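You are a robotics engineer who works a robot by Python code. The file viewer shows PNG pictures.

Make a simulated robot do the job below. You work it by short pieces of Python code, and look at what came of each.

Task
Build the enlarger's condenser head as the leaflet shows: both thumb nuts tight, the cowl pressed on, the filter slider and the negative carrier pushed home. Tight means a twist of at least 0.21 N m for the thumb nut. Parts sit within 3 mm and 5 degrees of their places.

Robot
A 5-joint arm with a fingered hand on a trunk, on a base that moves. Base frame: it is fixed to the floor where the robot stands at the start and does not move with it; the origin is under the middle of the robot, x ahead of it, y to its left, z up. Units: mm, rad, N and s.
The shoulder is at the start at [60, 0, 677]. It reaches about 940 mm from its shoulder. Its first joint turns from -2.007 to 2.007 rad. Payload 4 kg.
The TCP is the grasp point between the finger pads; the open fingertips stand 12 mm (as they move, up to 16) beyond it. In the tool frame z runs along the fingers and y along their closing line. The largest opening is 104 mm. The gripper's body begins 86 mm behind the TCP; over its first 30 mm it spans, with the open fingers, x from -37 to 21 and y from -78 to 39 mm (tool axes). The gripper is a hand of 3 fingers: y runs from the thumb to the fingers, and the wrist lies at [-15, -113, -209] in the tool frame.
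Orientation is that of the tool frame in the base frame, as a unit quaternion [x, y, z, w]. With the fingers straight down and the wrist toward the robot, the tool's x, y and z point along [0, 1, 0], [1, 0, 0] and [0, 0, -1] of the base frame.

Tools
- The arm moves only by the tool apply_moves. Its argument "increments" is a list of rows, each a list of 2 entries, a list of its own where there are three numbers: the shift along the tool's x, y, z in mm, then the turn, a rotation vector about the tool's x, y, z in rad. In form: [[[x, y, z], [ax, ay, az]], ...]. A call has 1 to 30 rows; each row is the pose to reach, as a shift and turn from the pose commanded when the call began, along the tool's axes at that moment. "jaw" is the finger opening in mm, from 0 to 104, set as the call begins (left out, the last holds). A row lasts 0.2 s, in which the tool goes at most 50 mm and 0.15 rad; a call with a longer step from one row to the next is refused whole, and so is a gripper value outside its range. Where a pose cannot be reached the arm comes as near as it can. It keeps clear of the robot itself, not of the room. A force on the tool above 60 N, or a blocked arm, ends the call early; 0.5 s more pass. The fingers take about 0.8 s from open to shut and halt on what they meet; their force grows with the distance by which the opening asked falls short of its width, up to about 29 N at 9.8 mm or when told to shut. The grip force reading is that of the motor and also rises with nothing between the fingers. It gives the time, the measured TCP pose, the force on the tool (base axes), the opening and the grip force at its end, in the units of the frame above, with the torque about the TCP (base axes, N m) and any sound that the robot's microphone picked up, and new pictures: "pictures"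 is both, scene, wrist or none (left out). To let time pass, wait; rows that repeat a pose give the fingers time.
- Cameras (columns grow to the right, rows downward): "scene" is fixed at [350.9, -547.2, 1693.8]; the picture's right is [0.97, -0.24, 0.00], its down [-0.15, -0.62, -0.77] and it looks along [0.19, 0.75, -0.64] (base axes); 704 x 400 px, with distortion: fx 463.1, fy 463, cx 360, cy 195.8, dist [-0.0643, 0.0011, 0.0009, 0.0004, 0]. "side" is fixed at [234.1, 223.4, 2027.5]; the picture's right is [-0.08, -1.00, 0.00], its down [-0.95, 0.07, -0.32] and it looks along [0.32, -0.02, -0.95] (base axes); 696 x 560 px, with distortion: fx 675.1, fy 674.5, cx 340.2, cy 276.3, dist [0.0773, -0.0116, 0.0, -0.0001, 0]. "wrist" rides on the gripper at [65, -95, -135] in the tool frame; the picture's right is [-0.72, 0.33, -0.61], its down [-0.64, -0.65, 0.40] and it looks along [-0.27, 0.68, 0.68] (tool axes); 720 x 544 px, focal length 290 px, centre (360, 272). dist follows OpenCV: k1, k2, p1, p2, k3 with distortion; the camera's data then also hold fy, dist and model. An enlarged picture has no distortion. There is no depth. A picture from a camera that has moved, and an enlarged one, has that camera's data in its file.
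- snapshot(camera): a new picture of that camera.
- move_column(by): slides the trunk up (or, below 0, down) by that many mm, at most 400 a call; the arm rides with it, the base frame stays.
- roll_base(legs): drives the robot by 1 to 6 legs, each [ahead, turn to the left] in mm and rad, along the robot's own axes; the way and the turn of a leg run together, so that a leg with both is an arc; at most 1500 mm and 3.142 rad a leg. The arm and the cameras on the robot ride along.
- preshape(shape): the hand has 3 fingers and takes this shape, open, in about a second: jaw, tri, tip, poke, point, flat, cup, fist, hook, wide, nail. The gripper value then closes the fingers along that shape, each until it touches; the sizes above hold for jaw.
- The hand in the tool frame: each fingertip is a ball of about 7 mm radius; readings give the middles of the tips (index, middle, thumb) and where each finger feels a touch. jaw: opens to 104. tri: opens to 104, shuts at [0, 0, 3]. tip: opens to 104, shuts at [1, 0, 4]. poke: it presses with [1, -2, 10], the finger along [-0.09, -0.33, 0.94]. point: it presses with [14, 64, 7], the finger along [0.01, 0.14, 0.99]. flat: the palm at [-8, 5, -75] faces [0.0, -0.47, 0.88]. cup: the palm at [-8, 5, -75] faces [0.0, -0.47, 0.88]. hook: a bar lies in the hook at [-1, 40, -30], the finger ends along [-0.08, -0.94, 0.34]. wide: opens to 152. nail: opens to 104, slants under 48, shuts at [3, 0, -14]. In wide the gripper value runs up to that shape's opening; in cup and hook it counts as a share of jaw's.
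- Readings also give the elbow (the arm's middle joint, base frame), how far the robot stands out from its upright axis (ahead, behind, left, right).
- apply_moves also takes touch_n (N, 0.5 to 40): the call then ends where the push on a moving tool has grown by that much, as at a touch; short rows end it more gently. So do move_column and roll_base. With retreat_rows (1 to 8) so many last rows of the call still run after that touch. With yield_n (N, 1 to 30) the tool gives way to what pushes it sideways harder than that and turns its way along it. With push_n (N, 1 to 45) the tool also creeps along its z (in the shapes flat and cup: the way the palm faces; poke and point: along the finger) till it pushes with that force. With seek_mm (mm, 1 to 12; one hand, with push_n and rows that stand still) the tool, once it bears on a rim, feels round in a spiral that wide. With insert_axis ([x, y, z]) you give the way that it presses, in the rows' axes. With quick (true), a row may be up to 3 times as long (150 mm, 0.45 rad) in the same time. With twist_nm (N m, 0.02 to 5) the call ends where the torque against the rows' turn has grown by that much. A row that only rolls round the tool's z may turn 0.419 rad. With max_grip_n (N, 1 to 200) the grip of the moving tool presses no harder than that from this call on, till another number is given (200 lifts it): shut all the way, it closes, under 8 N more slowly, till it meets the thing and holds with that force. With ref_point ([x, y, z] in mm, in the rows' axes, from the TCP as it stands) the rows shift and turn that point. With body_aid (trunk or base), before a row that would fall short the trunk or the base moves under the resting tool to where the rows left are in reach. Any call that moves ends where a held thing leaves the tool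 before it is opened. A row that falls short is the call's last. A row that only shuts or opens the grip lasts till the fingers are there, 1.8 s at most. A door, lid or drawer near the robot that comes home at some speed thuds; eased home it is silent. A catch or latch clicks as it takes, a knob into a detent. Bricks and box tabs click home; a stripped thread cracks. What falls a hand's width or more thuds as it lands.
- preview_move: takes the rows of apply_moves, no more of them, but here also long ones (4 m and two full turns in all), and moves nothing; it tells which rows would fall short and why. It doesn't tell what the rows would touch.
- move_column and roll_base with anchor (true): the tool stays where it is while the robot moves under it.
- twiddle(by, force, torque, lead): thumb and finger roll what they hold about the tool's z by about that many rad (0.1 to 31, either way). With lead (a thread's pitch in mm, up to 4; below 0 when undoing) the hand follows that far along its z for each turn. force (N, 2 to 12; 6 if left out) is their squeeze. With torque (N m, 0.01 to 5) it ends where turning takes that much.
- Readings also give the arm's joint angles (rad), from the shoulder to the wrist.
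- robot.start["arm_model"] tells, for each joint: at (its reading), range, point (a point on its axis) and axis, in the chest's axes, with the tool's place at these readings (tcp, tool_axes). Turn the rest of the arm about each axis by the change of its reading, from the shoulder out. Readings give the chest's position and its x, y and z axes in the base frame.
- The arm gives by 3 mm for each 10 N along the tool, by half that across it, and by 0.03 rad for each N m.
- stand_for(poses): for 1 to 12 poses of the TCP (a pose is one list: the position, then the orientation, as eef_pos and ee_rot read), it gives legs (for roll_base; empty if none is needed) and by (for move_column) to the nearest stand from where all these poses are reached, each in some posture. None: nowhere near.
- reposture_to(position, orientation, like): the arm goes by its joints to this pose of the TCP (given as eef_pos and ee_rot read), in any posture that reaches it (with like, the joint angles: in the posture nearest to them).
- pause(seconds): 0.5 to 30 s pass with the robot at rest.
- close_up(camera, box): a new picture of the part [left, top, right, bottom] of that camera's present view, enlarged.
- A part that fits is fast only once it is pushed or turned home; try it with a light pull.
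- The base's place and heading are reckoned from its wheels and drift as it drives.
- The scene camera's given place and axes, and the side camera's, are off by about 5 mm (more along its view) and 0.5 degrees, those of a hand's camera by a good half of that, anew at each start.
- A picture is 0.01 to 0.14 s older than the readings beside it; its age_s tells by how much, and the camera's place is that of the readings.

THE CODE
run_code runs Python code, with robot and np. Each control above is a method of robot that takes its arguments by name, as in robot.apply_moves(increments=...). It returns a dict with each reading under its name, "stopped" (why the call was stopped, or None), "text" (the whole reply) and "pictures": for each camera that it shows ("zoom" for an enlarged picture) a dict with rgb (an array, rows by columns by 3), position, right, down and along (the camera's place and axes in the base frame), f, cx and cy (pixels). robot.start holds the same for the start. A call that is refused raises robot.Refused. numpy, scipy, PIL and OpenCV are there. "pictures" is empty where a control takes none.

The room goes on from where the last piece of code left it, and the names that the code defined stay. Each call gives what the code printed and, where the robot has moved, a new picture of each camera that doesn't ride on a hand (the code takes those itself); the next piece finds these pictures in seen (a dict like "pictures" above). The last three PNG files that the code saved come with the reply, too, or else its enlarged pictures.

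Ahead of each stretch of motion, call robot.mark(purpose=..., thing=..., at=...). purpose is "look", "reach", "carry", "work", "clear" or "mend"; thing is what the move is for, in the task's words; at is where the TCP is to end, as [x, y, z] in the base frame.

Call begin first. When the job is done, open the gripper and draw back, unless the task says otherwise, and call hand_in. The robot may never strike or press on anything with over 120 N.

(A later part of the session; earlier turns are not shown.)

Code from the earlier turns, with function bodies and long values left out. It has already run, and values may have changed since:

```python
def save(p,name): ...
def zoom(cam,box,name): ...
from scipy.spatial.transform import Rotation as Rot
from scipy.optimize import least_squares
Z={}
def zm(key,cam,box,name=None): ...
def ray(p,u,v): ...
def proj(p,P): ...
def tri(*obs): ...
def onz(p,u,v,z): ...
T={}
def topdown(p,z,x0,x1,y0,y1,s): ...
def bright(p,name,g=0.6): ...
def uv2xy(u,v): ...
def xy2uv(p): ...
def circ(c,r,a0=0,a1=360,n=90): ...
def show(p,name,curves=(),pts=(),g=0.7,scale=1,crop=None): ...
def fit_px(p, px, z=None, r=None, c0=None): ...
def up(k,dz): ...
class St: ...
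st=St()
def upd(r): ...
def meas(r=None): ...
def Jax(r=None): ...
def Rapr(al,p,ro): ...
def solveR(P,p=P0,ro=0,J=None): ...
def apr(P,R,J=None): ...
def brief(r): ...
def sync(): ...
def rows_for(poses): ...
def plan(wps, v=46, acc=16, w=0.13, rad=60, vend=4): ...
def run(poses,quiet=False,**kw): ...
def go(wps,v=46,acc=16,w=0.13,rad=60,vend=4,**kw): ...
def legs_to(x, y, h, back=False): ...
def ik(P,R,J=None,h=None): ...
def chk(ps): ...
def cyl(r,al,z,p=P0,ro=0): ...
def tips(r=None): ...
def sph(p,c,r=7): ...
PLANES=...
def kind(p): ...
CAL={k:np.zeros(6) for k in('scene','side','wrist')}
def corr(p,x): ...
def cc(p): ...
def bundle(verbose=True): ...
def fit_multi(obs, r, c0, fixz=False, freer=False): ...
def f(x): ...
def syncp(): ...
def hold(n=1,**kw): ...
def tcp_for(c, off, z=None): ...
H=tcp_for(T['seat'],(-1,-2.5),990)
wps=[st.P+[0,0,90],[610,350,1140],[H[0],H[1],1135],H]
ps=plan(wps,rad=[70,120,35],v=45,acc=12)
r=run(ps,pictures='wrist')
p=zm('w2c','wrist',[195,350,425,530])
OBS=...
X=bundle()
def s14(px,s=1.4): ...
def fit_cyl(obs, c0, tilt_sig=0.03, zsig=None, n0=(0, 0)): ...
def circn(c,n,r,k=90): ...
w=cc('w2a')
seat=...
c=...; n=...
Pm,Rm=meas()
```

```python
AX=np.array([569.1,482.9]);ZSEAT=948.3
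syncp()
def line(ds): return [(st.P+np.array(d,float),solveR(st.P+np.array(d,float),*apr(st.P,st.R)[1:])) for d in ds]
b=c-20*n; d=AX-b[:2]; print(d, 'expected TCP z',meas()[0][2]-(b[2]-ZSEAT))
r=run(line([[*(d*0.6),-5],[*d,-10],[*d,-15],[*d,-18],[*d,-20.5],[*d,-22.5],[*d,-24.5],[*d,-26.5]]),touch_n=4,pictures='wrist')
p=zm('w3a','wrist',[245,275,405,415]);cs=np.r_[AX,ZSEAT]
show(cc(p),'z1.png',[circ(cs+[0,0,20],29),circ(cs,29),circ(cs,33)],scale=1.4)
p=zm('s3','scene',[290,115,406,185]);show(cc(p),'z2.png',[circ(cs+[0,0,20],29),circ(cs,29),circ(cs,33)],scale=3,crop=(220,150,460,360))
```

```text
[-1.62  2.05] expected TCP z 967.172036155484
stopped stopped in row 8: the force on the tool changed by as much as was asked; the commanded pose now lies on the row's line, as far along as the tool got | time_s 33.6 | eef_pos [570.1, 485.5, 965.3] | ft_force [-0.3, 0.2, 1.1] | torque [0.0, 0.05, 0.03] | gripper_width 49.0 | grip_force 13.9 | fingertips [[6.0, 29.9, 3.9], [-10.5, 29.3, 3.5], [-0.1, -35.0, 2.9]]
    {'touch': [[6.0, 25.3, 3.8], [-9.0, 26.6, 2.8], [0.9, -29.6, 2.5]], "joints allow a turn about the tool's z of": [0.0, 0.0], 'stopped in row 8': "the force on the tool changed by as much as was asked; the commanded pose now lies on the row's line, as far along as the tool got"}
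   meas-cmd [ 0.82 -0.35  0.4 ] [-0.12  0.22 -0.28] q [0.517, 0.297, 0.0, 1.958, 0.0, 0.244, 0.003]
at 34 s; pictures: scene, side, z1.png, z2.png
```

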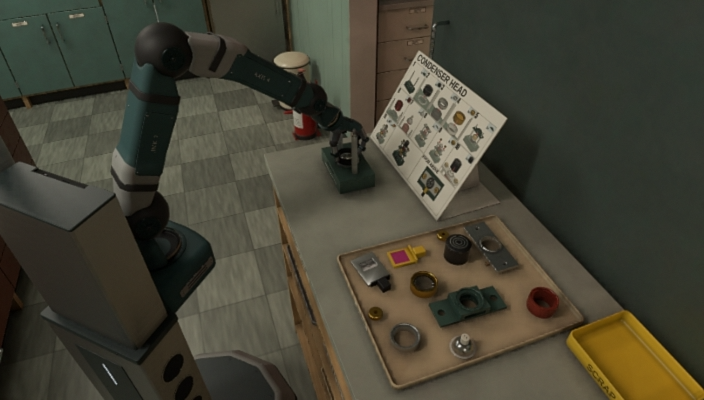

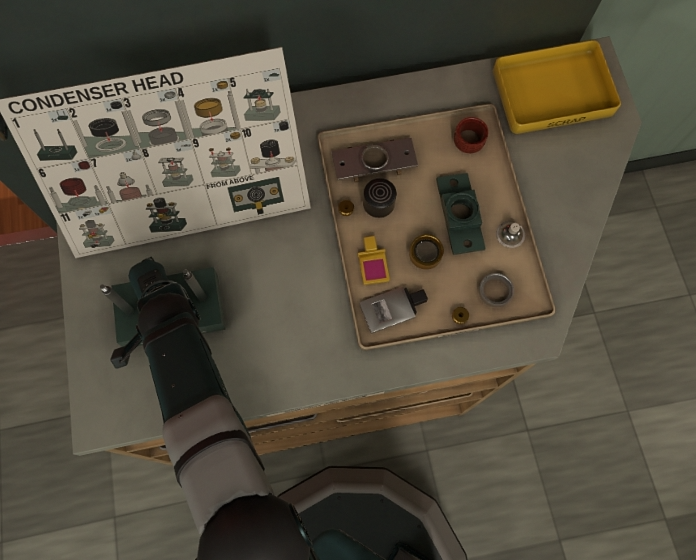

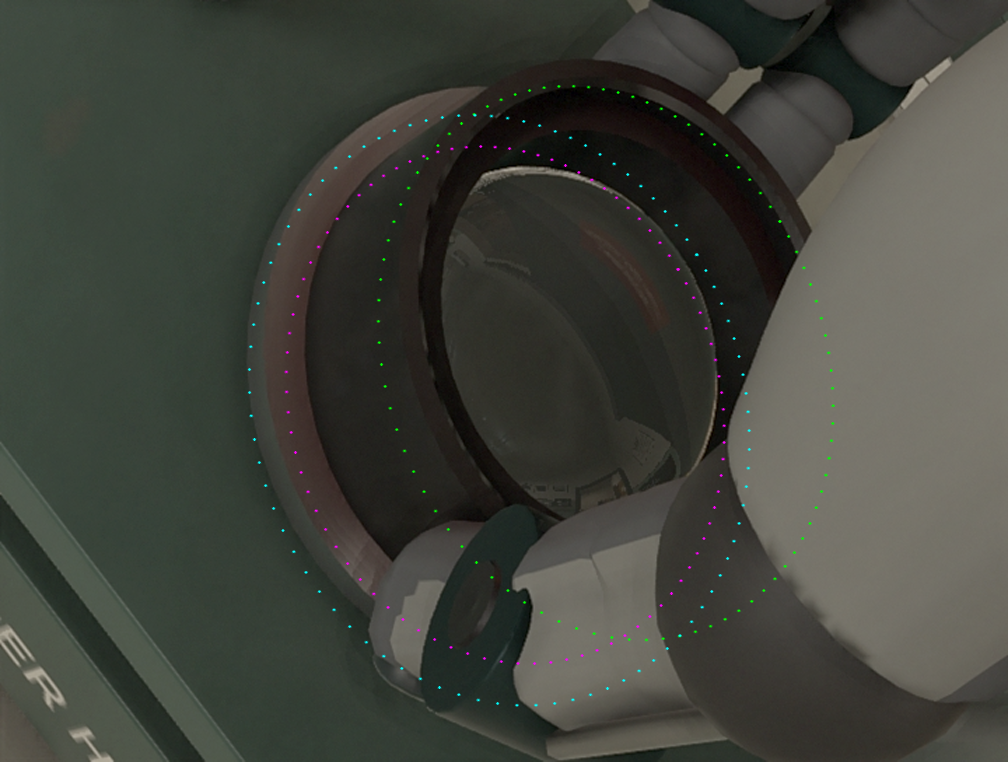

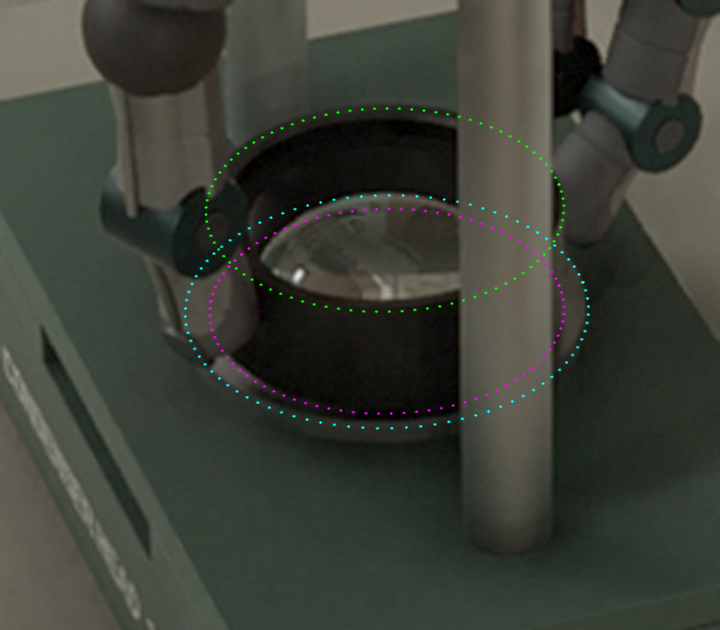

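```python
w=cc('w3a')
seat2,_=fit_cyl([(w,s14([(262,370),(470,87),(330,165),(300,510)]),33,0)],np.r_[AX,ZSEAT],tilt_sig=1e-4,zsig=0.1)
c2,n2=fit_cyl([(w,s14([(590,60),(402,300),(480,92),(810,235),(455,470)]),29,0),(w,s14([(305,340),(345,205),(350,505)]),29,20)],np.r_[AX,ZSEAT+20],zsig=1)
print(Z['w3a']['position'],Z['w2a']['position'],st.log[-1]['pictures']['wrist']['position'],Z['w3a']['age_s'])
for k in ('w2a','w3a'): print(Z[k]['right'].tolist(),Z[k]['down'].tolist(),Z[k]['along'].tolist())
print(st.r['text'])
p=cc('s3');show(p,'z2.png',[sph(p,c) for c in tips()],scale=3,crop=(220,130,480,360))
rr=robot.snapshot(camera='wrist');print(rr['text']);print(rr['pictures']['wrist']['position'])
show(cc(rr['pictures']['wrist']),'z1.png',[circ(cs,33)],pts=[T[k] for k in('postL','postR','bFL','bFR','bBR')],scale=1.5)
```

```text
cyl [572.11 484.91 948.31] tilt deg [-0. -0.] sd [0.19 0.18 0.1 ] maxres 0.60
cyl [572.6  484.53 968.8 ] tilt deg [ 0.6  -0.17] sd [0.45 0.18 0.64] maxres 0.16
[ 458.5  506.6 1102.6] [ 457.8  503.4 1125.8] [ 458.5  506.6 1102.6] 0.104
[0.5935, -0.5226, 0.6122] [-0.3374, -0.852, -0.4004] [0.7308, 0.0312, -0.6819]
[0.5938, -0.5226, 0.6118] [-0.3333, -0.8518, -0.4041] [0.7324, 0.036, -0.6799]
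time_s: 33.6
eef_pos: [570.1, 485.5, 965.3]
ee_rot: [0.544, 0.839, -0.002, -0.001]
ft_force: [-0.3, 0.2, 1.1]
torque: [0.0, 0.05, 0.03]
gripper_width: 49.0
grip_force: 13.9
shape: jaw
fingertips: [[6.0, 29.9, 3.9], [-10.5, 29.3, 3.5], [-0.1, -35.0, 2.9]]
touch: [[6.0, 25.3, 3.8], [-9.0, 26.6, 2.8], [0.9, -29.6, 2.5]]
joint angles: [0.517, 0.297, 0.0, 1.958, 0.0, 0.244, 0.003]
elbow: [201.3, 299.6, 1366.1]
joints allow a turn about the tool's z of: [0.0, 0.0]
trunk travel left (down, up): [-570.0, 420.0]
robot x, y, heading: [41.1, 203.3, 0.944]
stands out: [598.0, 286.0, 326.0, 326.0]
chest position: [44.0, 199.0, 1056.1]
chest axes: [[0.5893, 0.8079, 0.0], [-0.8079, 0.5893, -0.0001], [-0.0001, 0.0, 1.0]]
stopped in row 8: the force on the tool changed by as much as was asked; the commanded pose now lies on the row's line, as far along as the tool got
taken
[ 458.5  506.6 1102.6]
at 34 s; pictures: z2.png, z1.png
```

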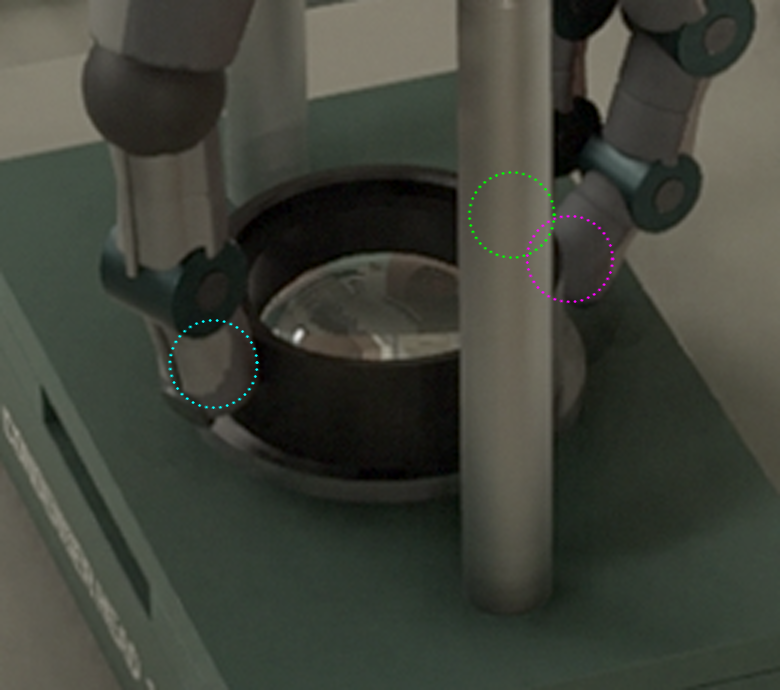

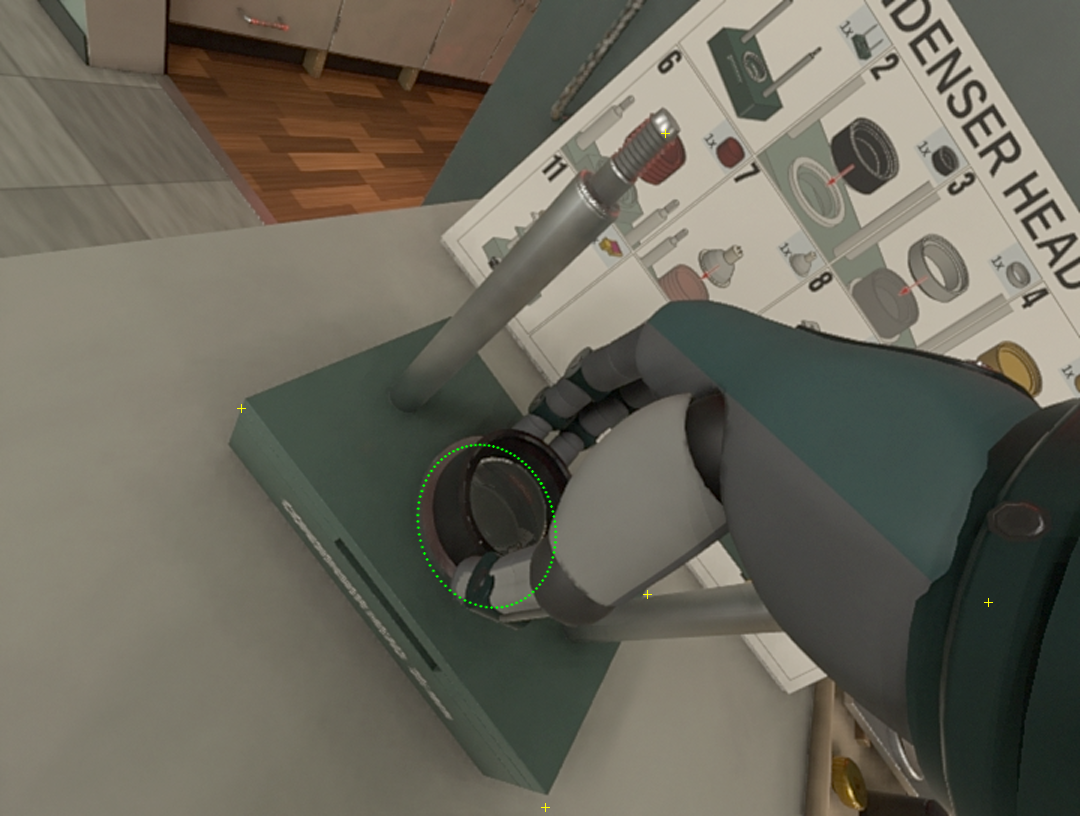

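```python
for r in [robot.start]+st.log:
    p=r['pictures'].get('wrist')
    if p is None: continue
    P,R=meas(r);M=np.c_[p['right'],p['down'],p['along']]
    Mt=R.T@M
    if r is robot.start: M0=Mt
    print(r['time_s'],R.T@(p['position']-P),np.degrees(Rot.from_matrix(Mt@M0.T).as_rotvec()))
print(M0)
```

```text
0.0 [  63.93  -94.18 -134.56] [-0.  0.  0.]
19.0 [  63.76  -94.96 -134.57] [-0.   -0.06 -0.29]
21.5 [  64.84  -95.5  -136.15] [-0.01  0.04  0.  ]
24.7 [  63.68  -93.76 -135.68] [-0.1   0.15 -0.05]
26.0 [  63.68  -93.75 -135.58] [-0.14  0.15 -0.05]
31.1 [  63.75  -95.71 -134.22] [0.02 0.15 0.02]
33.6 [  64.73  -93.89 -136.92] [-0.26  0.18 -0.19]
[[-0.72 -0.64 -0.27]
 [ 0.33 -0.65  0.68]
 [-0.61  0.4   0.68]]
at 34 s; pictures: none, as the robot has not moved
```

```python
CAM_T=np.array([64.1,-94.5,-135.3])
def straighten():
    pass
robot.mark(purpose='clear',thing='black lens cell',at=[st.P[0],st.P[1],1110])
r=hold(1,jaw=72)
G=tcp_for(T['spacer'],(-2.5,-1),918.5)
robot.mark(purpose='reach',thing='spacer ring',at=G.tolist())
wps=[[st.P[0],st.P[1],1125],[566,370,1125],[G[0],G[1],1010],[G[0],G[1],950]]
ps=plan(wps,rad=[35,100,60],v=47,acc=14); chk(ps)
r=run(ps,pictures='wrist')
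p=zm('w4a','wrist',[240,290,400,430]);show(cc(p),'z1.png',[circ(T['spacer'],29)],scale=1.4)
p=zm('s4','scene',[290,115,406,185]);show(cc(p),'z2.png',[circ(cs+[0,0,20],29),circ(cs,29),circ(cs,33)],scale=3,crop=(220,150,460,360))
p=zm('d4','side',[110,255,226,350]);show(cc(p),'z3.png',[circ(cs+[0,0,20],29),circ(cs,33)])
```

```text
stopped None | time_s 35.1 | eef_pos [570.2, 485.8, 965.1] | ft_force [0.8, -0.1, 0.0] | torque [0.09, -0.02, -0.05] | gripper_width 74.0 | grip_force 0.0 | fingertips [[5.9, 43.7, 3.3], [-10.8, 43.1, 3.4], [0.3, -44.1, 2.8]]
    {'mean force': [-0.02, 0.04, 0.37], "joints allow a turn about the tool's z of": [0.0, 0.0]}
   meas-cmd [ 0.1  0.3 -0.2] [ 0.1  -0.06 -0.  ] q [0.517, 0.297, 0.0, 1.958, 0.0, 0.243, 0.003]
n 20 qmin [ 0.52 -0.03  1.74  0.24 -0.  ] qmax [1.56 0.4  1.99 0.66 0.  ] True
stopped None | time_s 39.6 | eef_pos [564.0, -73.2, 950.1] | ft_force [0.0, -0.5, 1.0] | torque [-0.01, 0.01, 0.0] | gripper_width 74.0 | grip_force 0.1 | fingertips [[5.9, 43.7, 3.3], [-10.8, 43.1, 3.4], [0.3, -44.1, 2.8]]
    {"joints allow a turn about the tool's z of": [0.0, 0.0]}
   meas-cmd [ 3.38 -0.35  0.1 ] [0.1  0.05 0.19] q [1.55, 0.408, 0.0, 1.845, 0.0, 0.243, 0.002]
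at 40 s; pictures: scene, side, z1.png, z2.png, z3.png
```

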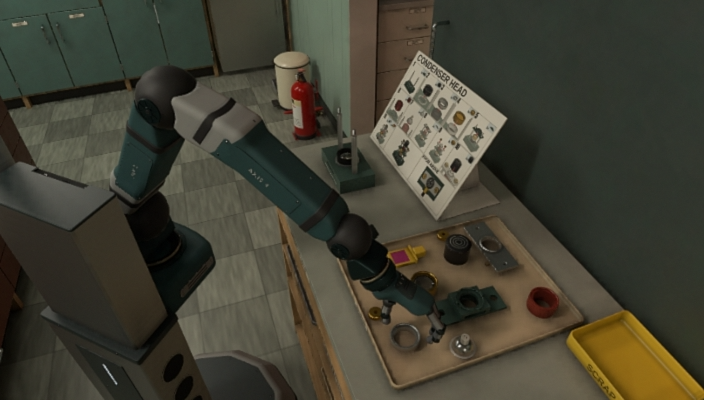

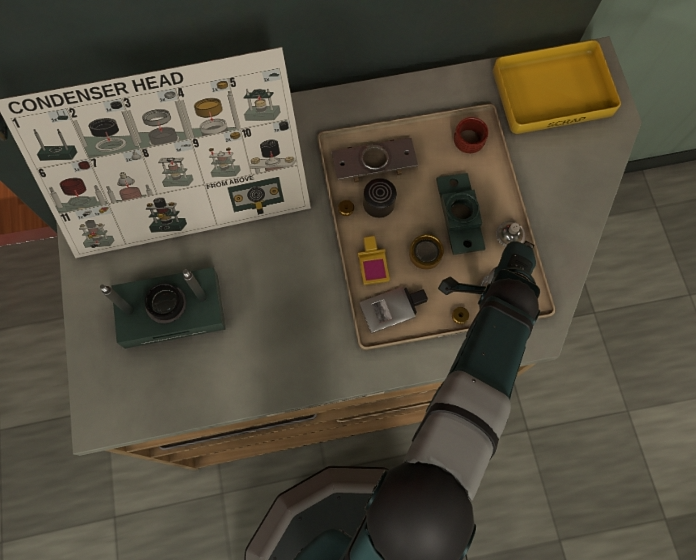

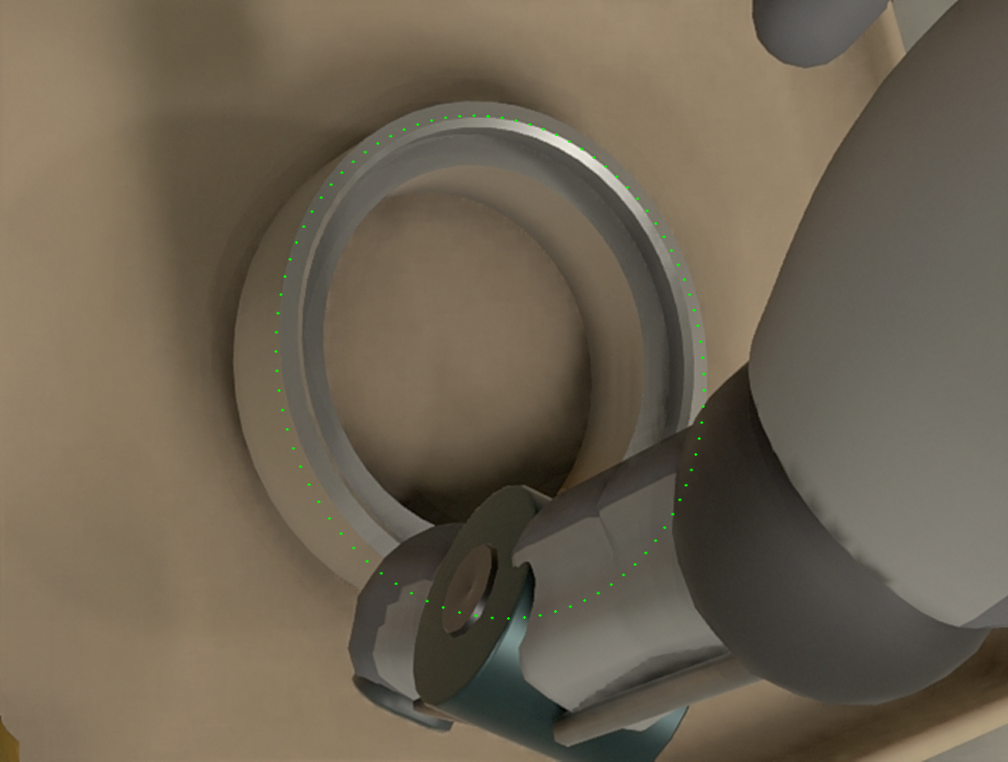

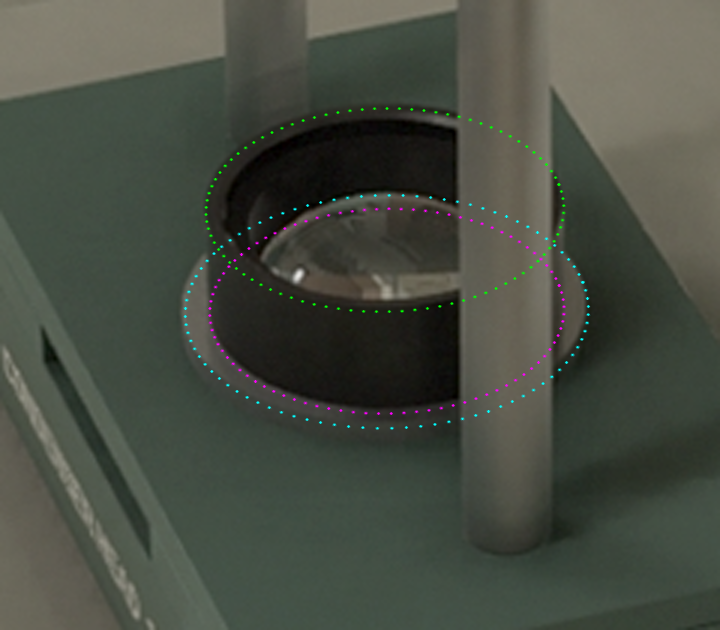

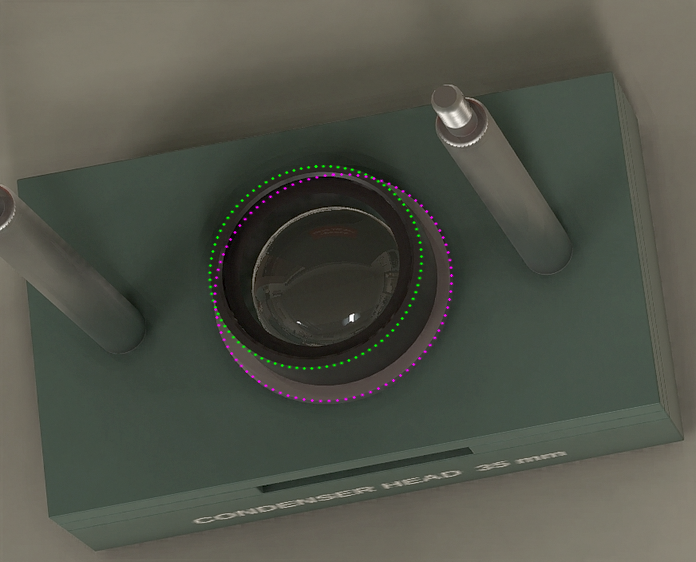

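```python
def mount():
    ts=[];Ms=[]
    for r in [robot.start]+st.log:
        p=r['pictures'].get('wrist')
        if p is None: continue
        P,R=meas(r);ts.append(R.T@(p['position']-P));Ms.append(R.T@np.c_[p['right'],p['down'],p['along']])
    return np.mean(ts,0),Rot.from_matrix(Ms).mean().as_matrix()
CAM_T,CAM_M=mount()
def wc(p,P=None,R=None):
    # wrist picture placed by the tracked tool pose (no reading noise)
    if isinstance(p,str): p=Z[p]
    P=st.P if P is None else P;R=st.R if R is None else R
    q=dict(p);q['position']=P+R@CAM_T;q['right'],q['down'],q['along']=(R@CAM_M).T
    return corr(q,CAL['wrist'])
def run(poses,quiet=False,**kw):
    R0=st.R
    r=upd(robot.apply_moves(increments=rows_for(poses),**kw))
    st.P,st.R=poses[-1]
    P,R=meas()
    if r['stopped']:
        i=int(np.argmin([np.linalg.norm(p[0]-P)+300*np.linalg.norm(Rot.from_matrix(R@p[1].T).as_rotvec()) for p in poses]));st.R=poses[i][1];st.P=P
    if not quiet:
        brief(r); print('   meas-cmd',P-st.P,np.degrees(Rot.from_matrix(R@st.R.T).as_rotvec()),'q',r['joint angles'])
    st.log.append(r); return r
def brief(r):
    ks=['stopped','time_s','eef_pos','ft_force','mean force','torque','gripper_width','grip_force','fingertips','touch']
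    print(' | '.join('%s %s'%(k,r.get(k)) for k in ks if r.get(k) is not None))
    skip=set(ks)|{'ee_rot','shape','joint angles','elbow','trunk travel left (down, up)','robot x, y, heading','stands out','chest position','chest axes',"joints allow a turn about the tool's z of"}
    for l in r['text'].split('\n'):
        if l.split(':')[0] not in skip and l!=r.get('stopped'): print('   >',l)
syncp(); st.R=Rot.from_rotvec(np.radians([0,0,0.28])).as_matrix()@st.R
w=wc('w4a')
c,_=fit_cyl([(w,s14([(470,101),(279,320),(360,145),(620,165),(707,380),(330,510)]),29,0),(w,s14([(233,360),(290,190),(300,530)]),29,12)],T['spacer'],tilt_sig=1e-4,zsig=1)
print(c-T['spacer'])
G=tcp_for(c,(-2.5,-1),c[2]-1.8)
r=go([G],v=14,acc=8,vend=3,touch_n=6)
r=hold(2,jaw=0,max_grip_n=14,pictures='wrist')
p=zm('a','wrist',[245,275,405,415]);show(wc(p),'z1.png',[circ(c,29)],scale=1.4)
```

```text
cyl [558.79 -74.61 921.  ] tilt deg [-0.  0.] sd [0.2  0.27 0.49] maxres 0.68
[ 0.43 -0.3   0.74]
time_s 41.2 | eef_pos [561.8, -72.5, 917.8] | ft_force [0.1, -0.5, -0.1] | torque [0.0, -0.03, 0.02] | gripper_width 74.0 | grip_force 0.0 | fingertips [[5.9, 43.7, 3.3], [-10.8, 43.1, 3.4], [0.3, -44.1, 2.8]]
   meas-cmd [ 0.75  0.65 -1.4 ] [0.   0.   0.19] q [1.552, 0.456, 0.0, 1.878, 0.0, 0.164, 0.0]
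time_s 42.9 | eef_pos [561.7, -72.4, 917.9] | ft_force [0.0, 0.0, 0.0] | mean force [-0.01, 0.27, 0.21] | torque [-0.01, 0.0, -0.01] | gripper_width 51.7 | grip_force 13.7 | fingertips [[6.1, 30.8, 4.3], [-11.0, 32.7, 3.7], [0.2, -34.7, 2.9]] | touch [[5.0, 26.1, 4.3], [-9.8, 27.5, 3.8], [-1.3, -30.5, 2.7]]
   meas-cmd [ 0.65  0.75 -1.3 ] [0.   0.   0.19] q [1.552, 0.456, 0.0, 1.878, 0.0, 0.164, 0.0]
at 43 s; pictures: scene, side, z1.png
```

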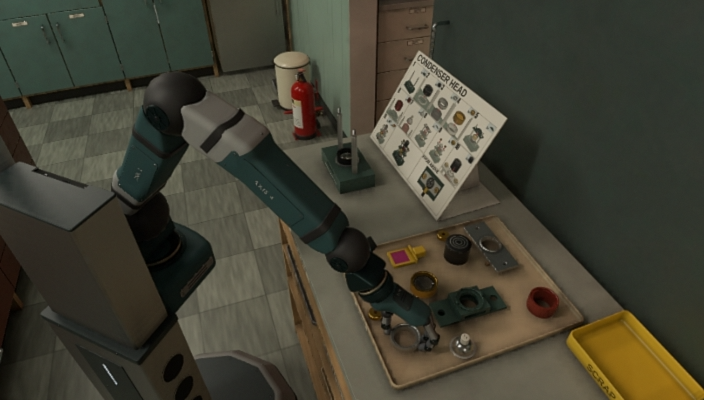

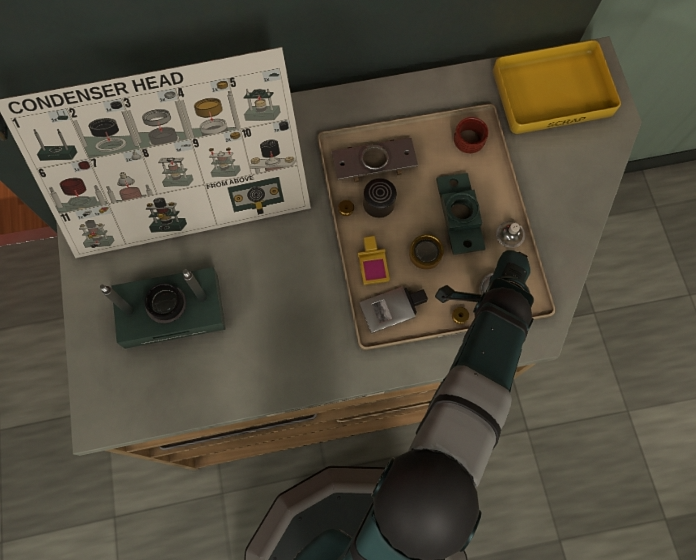

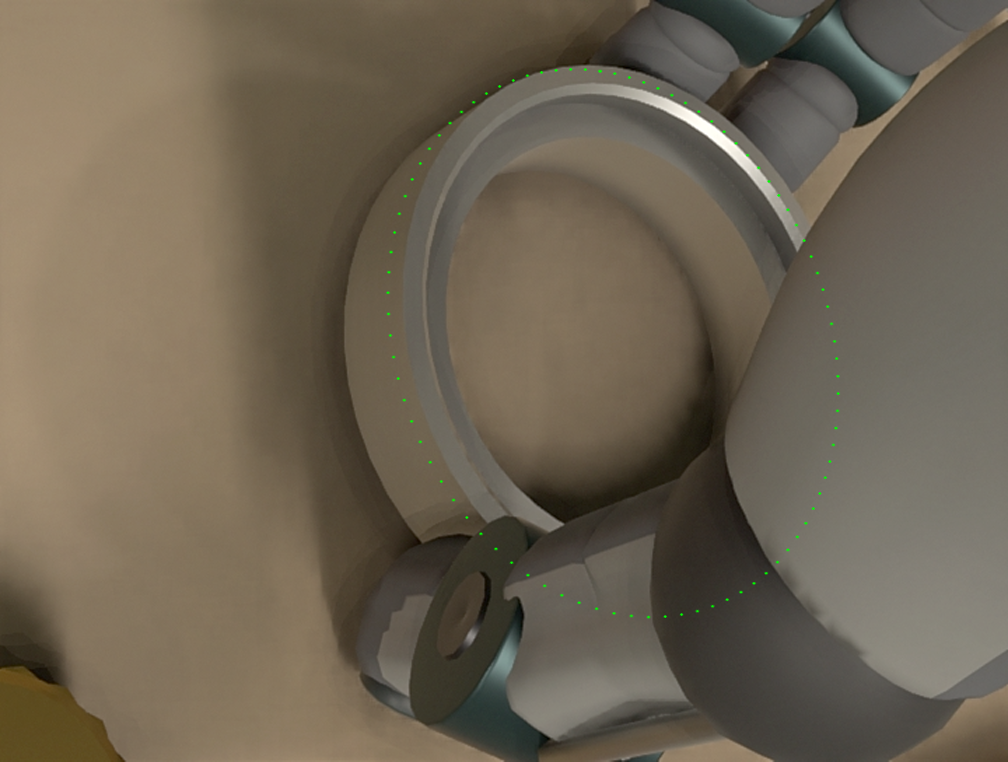

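```python
H=tcp_for(np.r_[AX,0],(-3.2,-1.2),1002)
robot.mark(purpose='carry',thing='spacer ring',at=[H[0],H[1],979])
wps=[st.P+[0,0,90],[566,340,1130],[H[0],H[1],1125],H]
ps=plan(wps,rad=[70,120,35],v=45,acc=12); chk(ps)
r=run(ps,pictures='wrist')
p=zm('w5a','wrist',[245,275,405,415]);show(wc(p),'z1.png',[circ(cs+[0,0,20],29)[::3],circ(cs,33)[::3]],scale=1.4)
p=zm('s5','scene',[290,110,406,180]);show(cc(p),'z2.png',scale=3,crop=(220,110,460,360))
```

```text
n 21 qmin [ 0.52 -0.04  1.74  0.19 -0.  ] qmax [1.56 0.44 1.98 0.66 0.  ] True
time_s 47.6 | eef_pos [566.7, 487.0, 1002.3] | ft_force [0.5, -0.5, -0.4] | torque [0.03, -0.01, 0.0] | gripper_width 49.0 | grip_force 14.2 | fingertips [[6.2, 28.8, 4.1], [-10.8, 30.4, 3.7], [0.2, -33.7, 2.8]] | touch [[5.0, 26.1, 4.0], [-11.0, 26.5, 4.6], [-0.9, -29.0, 3.0]]
   meas-cmd [-2.19  0.69  0.3 ] [ 0.25 -0.03 -0.19] q [0.513, 0.236, 0.0, 1.929, 0.0, 0.33, 0.005]
at 48 s; pictures: scene, side, z1.png, z2.png
```

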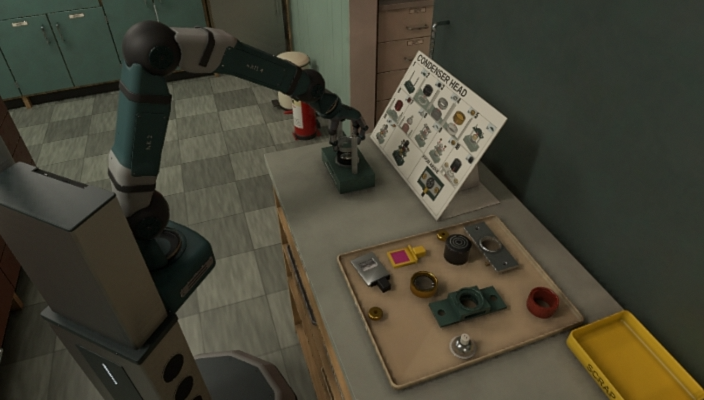

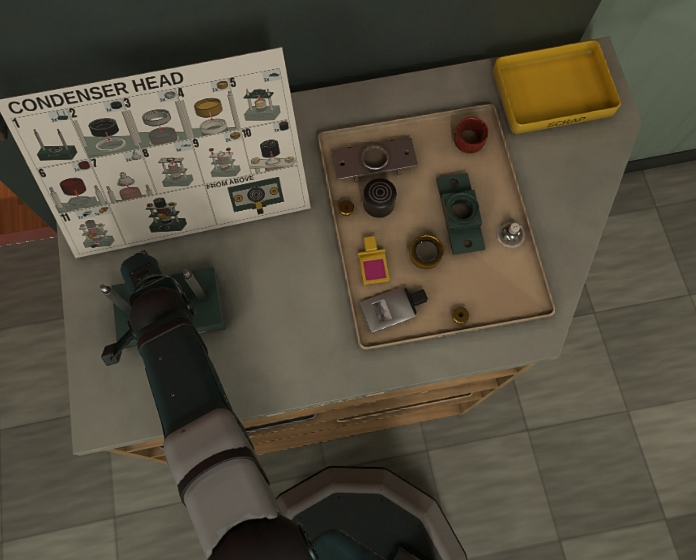

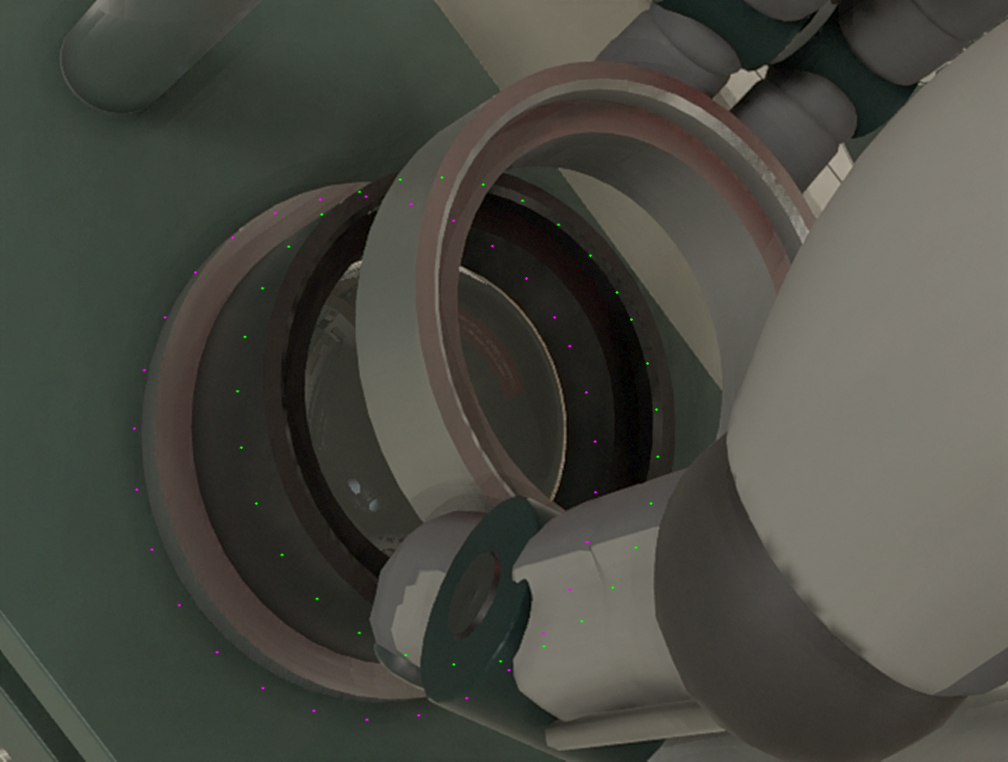

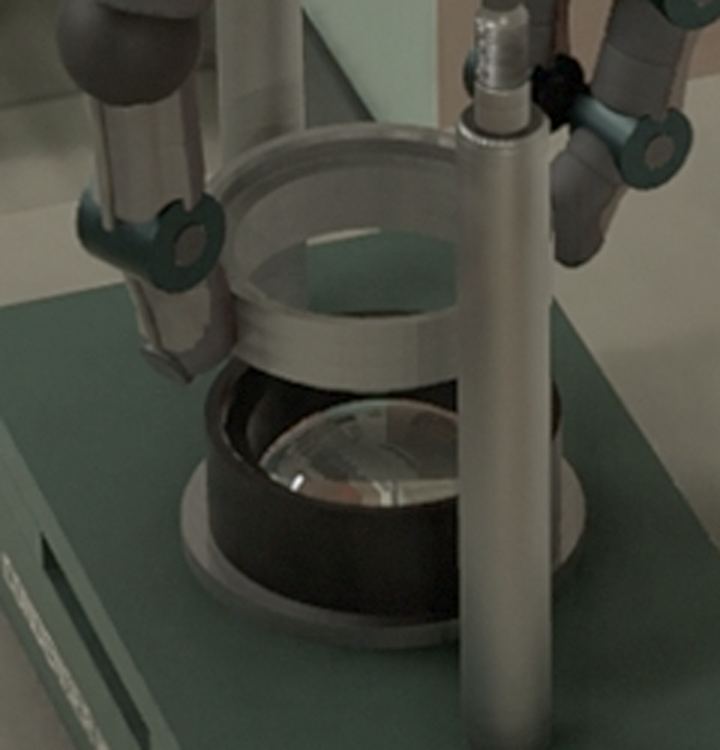

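```python
w=wc('w5a')
tg,_=fit_cyl([(w,s14([(266,400),(300,255),(390,173),(675,430),(610,240),(330,565)]),29,0),(w,s14([(192,430),(230,285),(260,610),(370,660)]),29,20),(w,s14([(153,420),(360,182),(240,232),(230,620)]),33,20)],np.r_[AX,968.3],tilt_sig=1e-4,zsig=1.5)
c,n=fit_cyl([(w,s14([(600,61),(416,300),(500,92),(712,99),(813,212),(470,475)]),29,0),(w,s14([(356,330),(390,190),(420,518)]),29,12)],st.P+[0,0,2],zsig=1)
print('in tool',st.R.T@(c-st.P)); b=c-12*n; print('need',tg-b)
show(w,'z1.png',[circn(c,n,29),circn(b,n,29),circ(tg,29),circ(tg-[0,0,20],29)],scale=1.4)
o=np.r_[AX,968.3]-tg
show(cc('s5'),'z2.png',[circn(c+o,n,29),circn(b+o,n,29),circ(tg+o,29)],scale=3,crop=(220,110,460,360))
```

```text
cyl [571.85 483.2  969.89] tilt deg [ 0. -0.] sd [0.25 0.1  0.43] maxres 0.68
cyl [ 571.56  482.99 1004.59] tilt deg [-0.36 -0.65] sd [0.56 0.15 0.76] maxres 0.15
in tool [-4.13  1.06 -2.59]
need [  0.22   0.08 -22.71]
at 48 s; pictures: z1.png, z2.png
```

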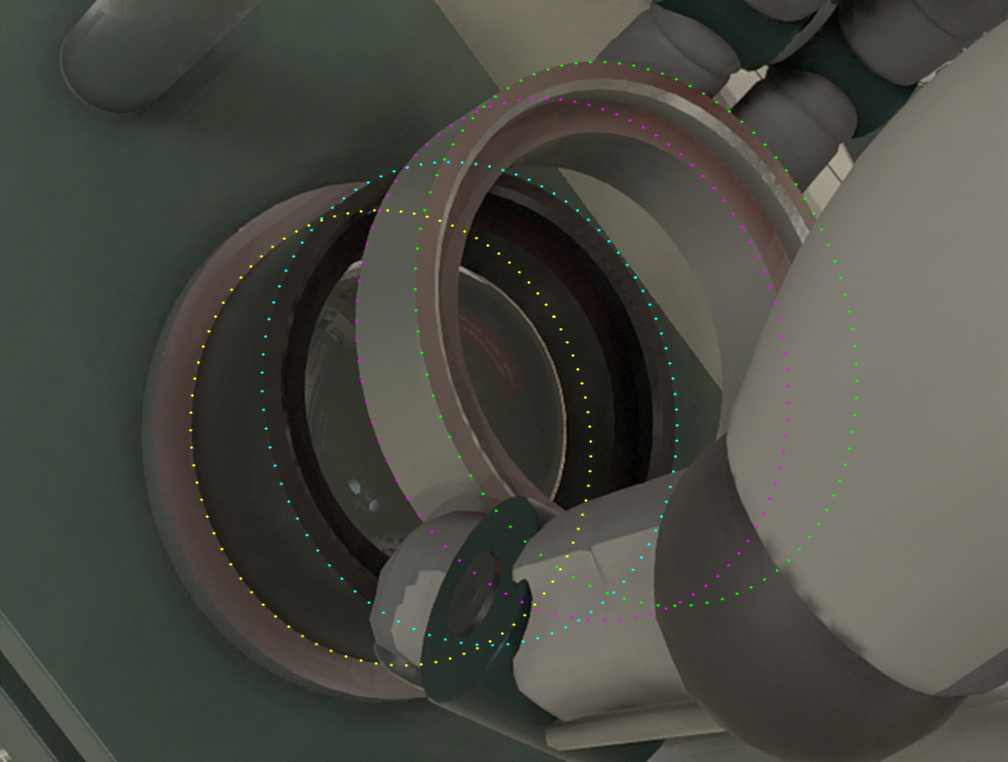

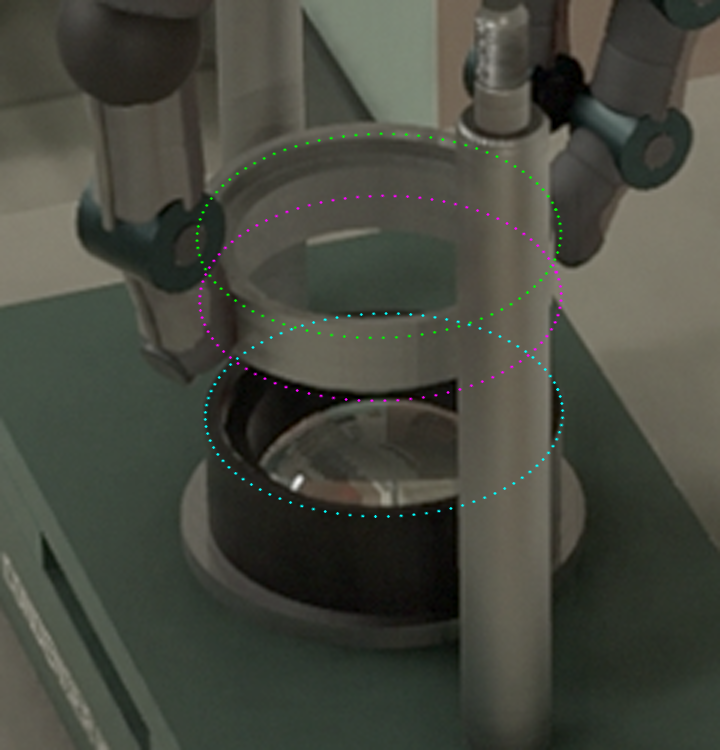

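```python
d=np.array([0.6,0.1])
r=run(line([[*(d*0.6),-5],[*d,-10],[*d,-15],[*d,-18],[*d,-20.5],[*d,-22.5],[*d,-24.5],[*d,-26.5],[*d,-28]]),touch_n=4,pictures='wrist')
p=zm('w6a','wrist',[245,275,405,415]);show(p,'z1.png',scale=1.4)
p=zm('s6','scene',[290,110,406,180]);show(cc(p),'z2.png',[circ(cs+[0,0,32],29)],scale=3,crop=(220,110,460,360))
```

```text
stopped stopped in row 9: the force on the tool changed by as much as was asked; the commanded pose now lies on the row's line, as far along as the tool got | time_s 50.1 | eef_pos [568.1, 485.8, 977.1] | ft_force [-0.1, 0.5, 1.0] | torque [0.0, 0.03, 0.0] | gripper_width 48.5 | grip_force 14.0 | fingertips [[6.2, 28.8, 4.1], [-10.8, 30.4, 3.7], [-1.3, -35.4, 2.7]] | touch [[4.9, 26.4, 3.7], [-10.8, 26.4, 4.1], [-2.0, -28.2, 2.9]]
   meas-cmd [0. 0. 0.] [ 0.11 -0.06 -0.17] q [0.515, 0.272, 0.0, 1.955, 0.0, 0.267, 0.003]
at 50 s; pictures: scene, side, z1.png, z2.png
```

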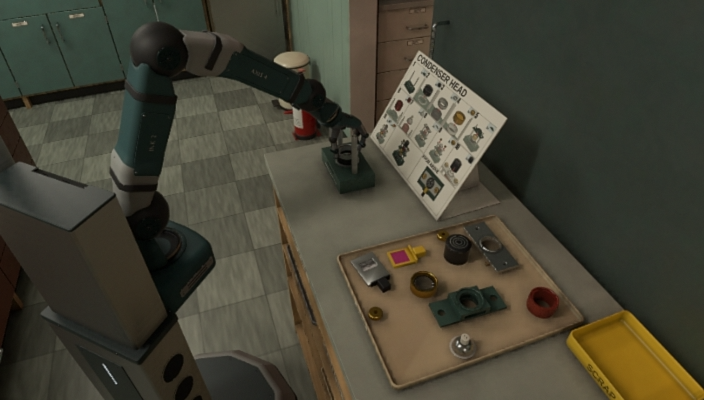

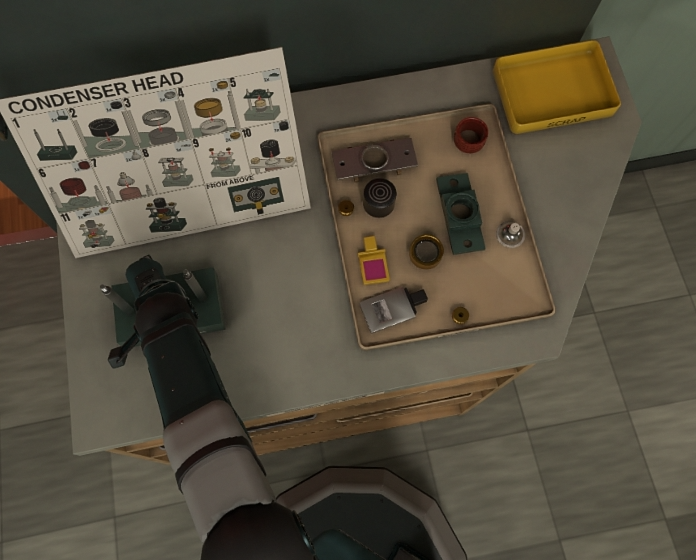

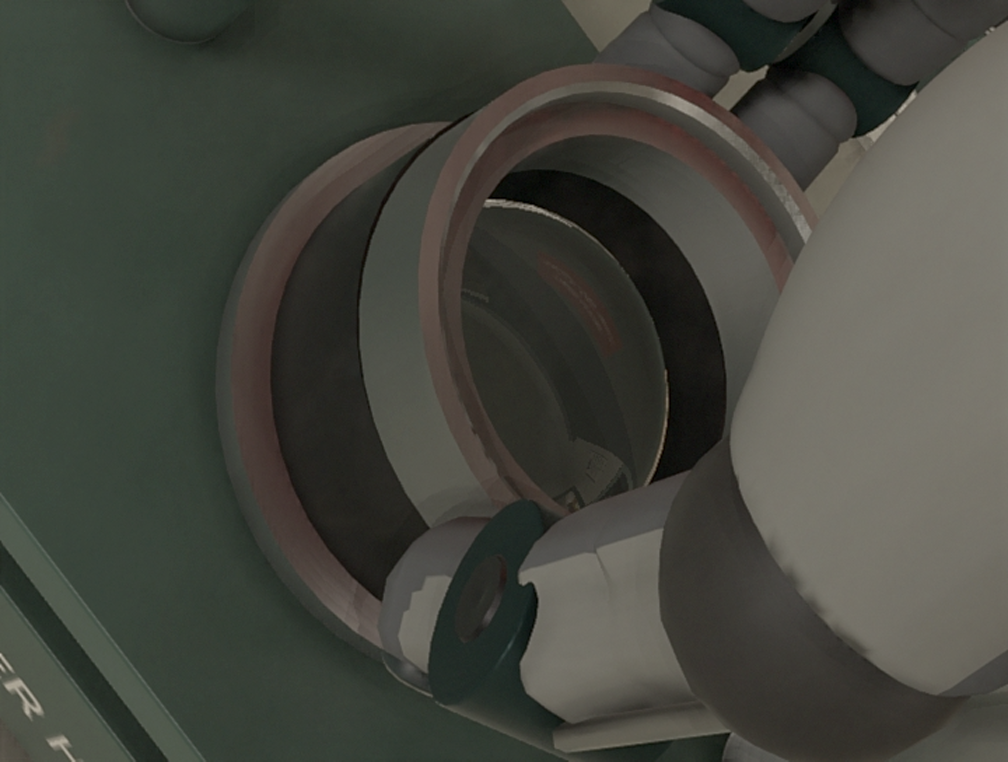

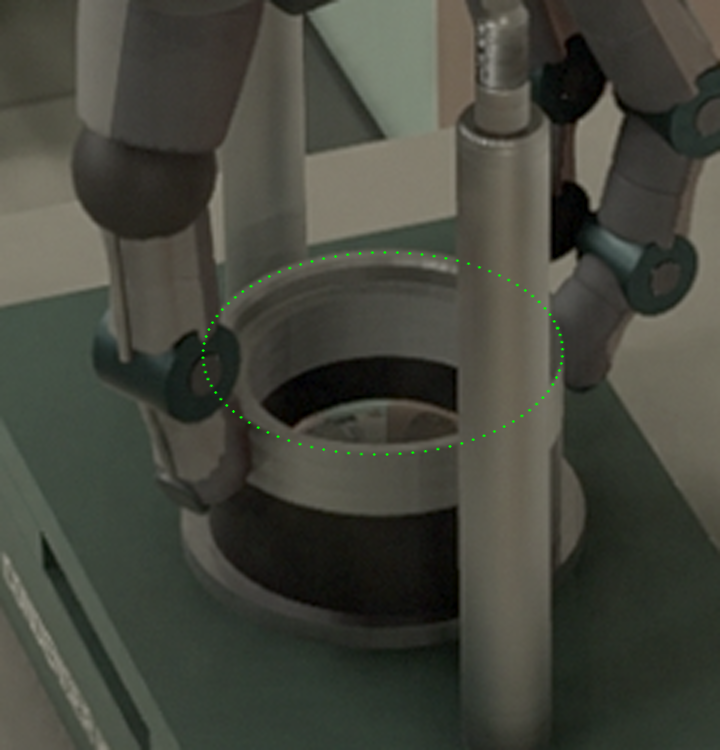

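```python
robot.mark(purpose='clear',thing='spacer ring',at=[st.P[0],st.P[1],1110])
r=hold(1,jaw=72,quiet=True)
G=tcp_for(T['brass'],(-2.5,-1),925)
robot.mark(purpose='reach',thing='brass lens cell',at=G.tolist())
wps=[[st.P[0],st.P[1],1125],[585,370,1125],[G[0],G[1],1020],[G[0],G[1],960]]
ps=plan(wps,rad=[35,100,60],v=47,acc=14); chk(ps)
r=run(ps,pictures='wrist')
p=zm('w7a','wrist',[240,290,400,430]);show(wc(p),'z1.png',[circ(T['brass'],29)[::2]],scale=1.4)
p=zm('d4','side',[110,255,226,350]);show(cc(p),'z3.png',[circ(cs+[0,0,32],29),circ(cs,33)])
```

```text
n 18 qmin [ 0.52  0.06  1.74  0.29 -0.  ] qmax [1.33 0.43 1.95 0.66 0.  ] True
time_s 55.2 | eef_pos [638.3, 39.8, 958.4] | ft_force [-0.7, 0.4, -0.7] | torque [0.03, 0.03, 0.0] | gripper_width 73.7 | grip_force 0.1 | fingertips [[6.6, 42.7, 3.9], [-10.9, 42.6, 3.9], [0.6, -43.5, 3.4]]
   meas-cmd [ 0.85  0.16 -1.6 ] [-0.16  0.03  0.29] q [1.319, 0.431, 0.0, 1.778, 0.0, 0.286, -0.002]
at 55 s; pictures: scene, side, z1.png, z3.png
```

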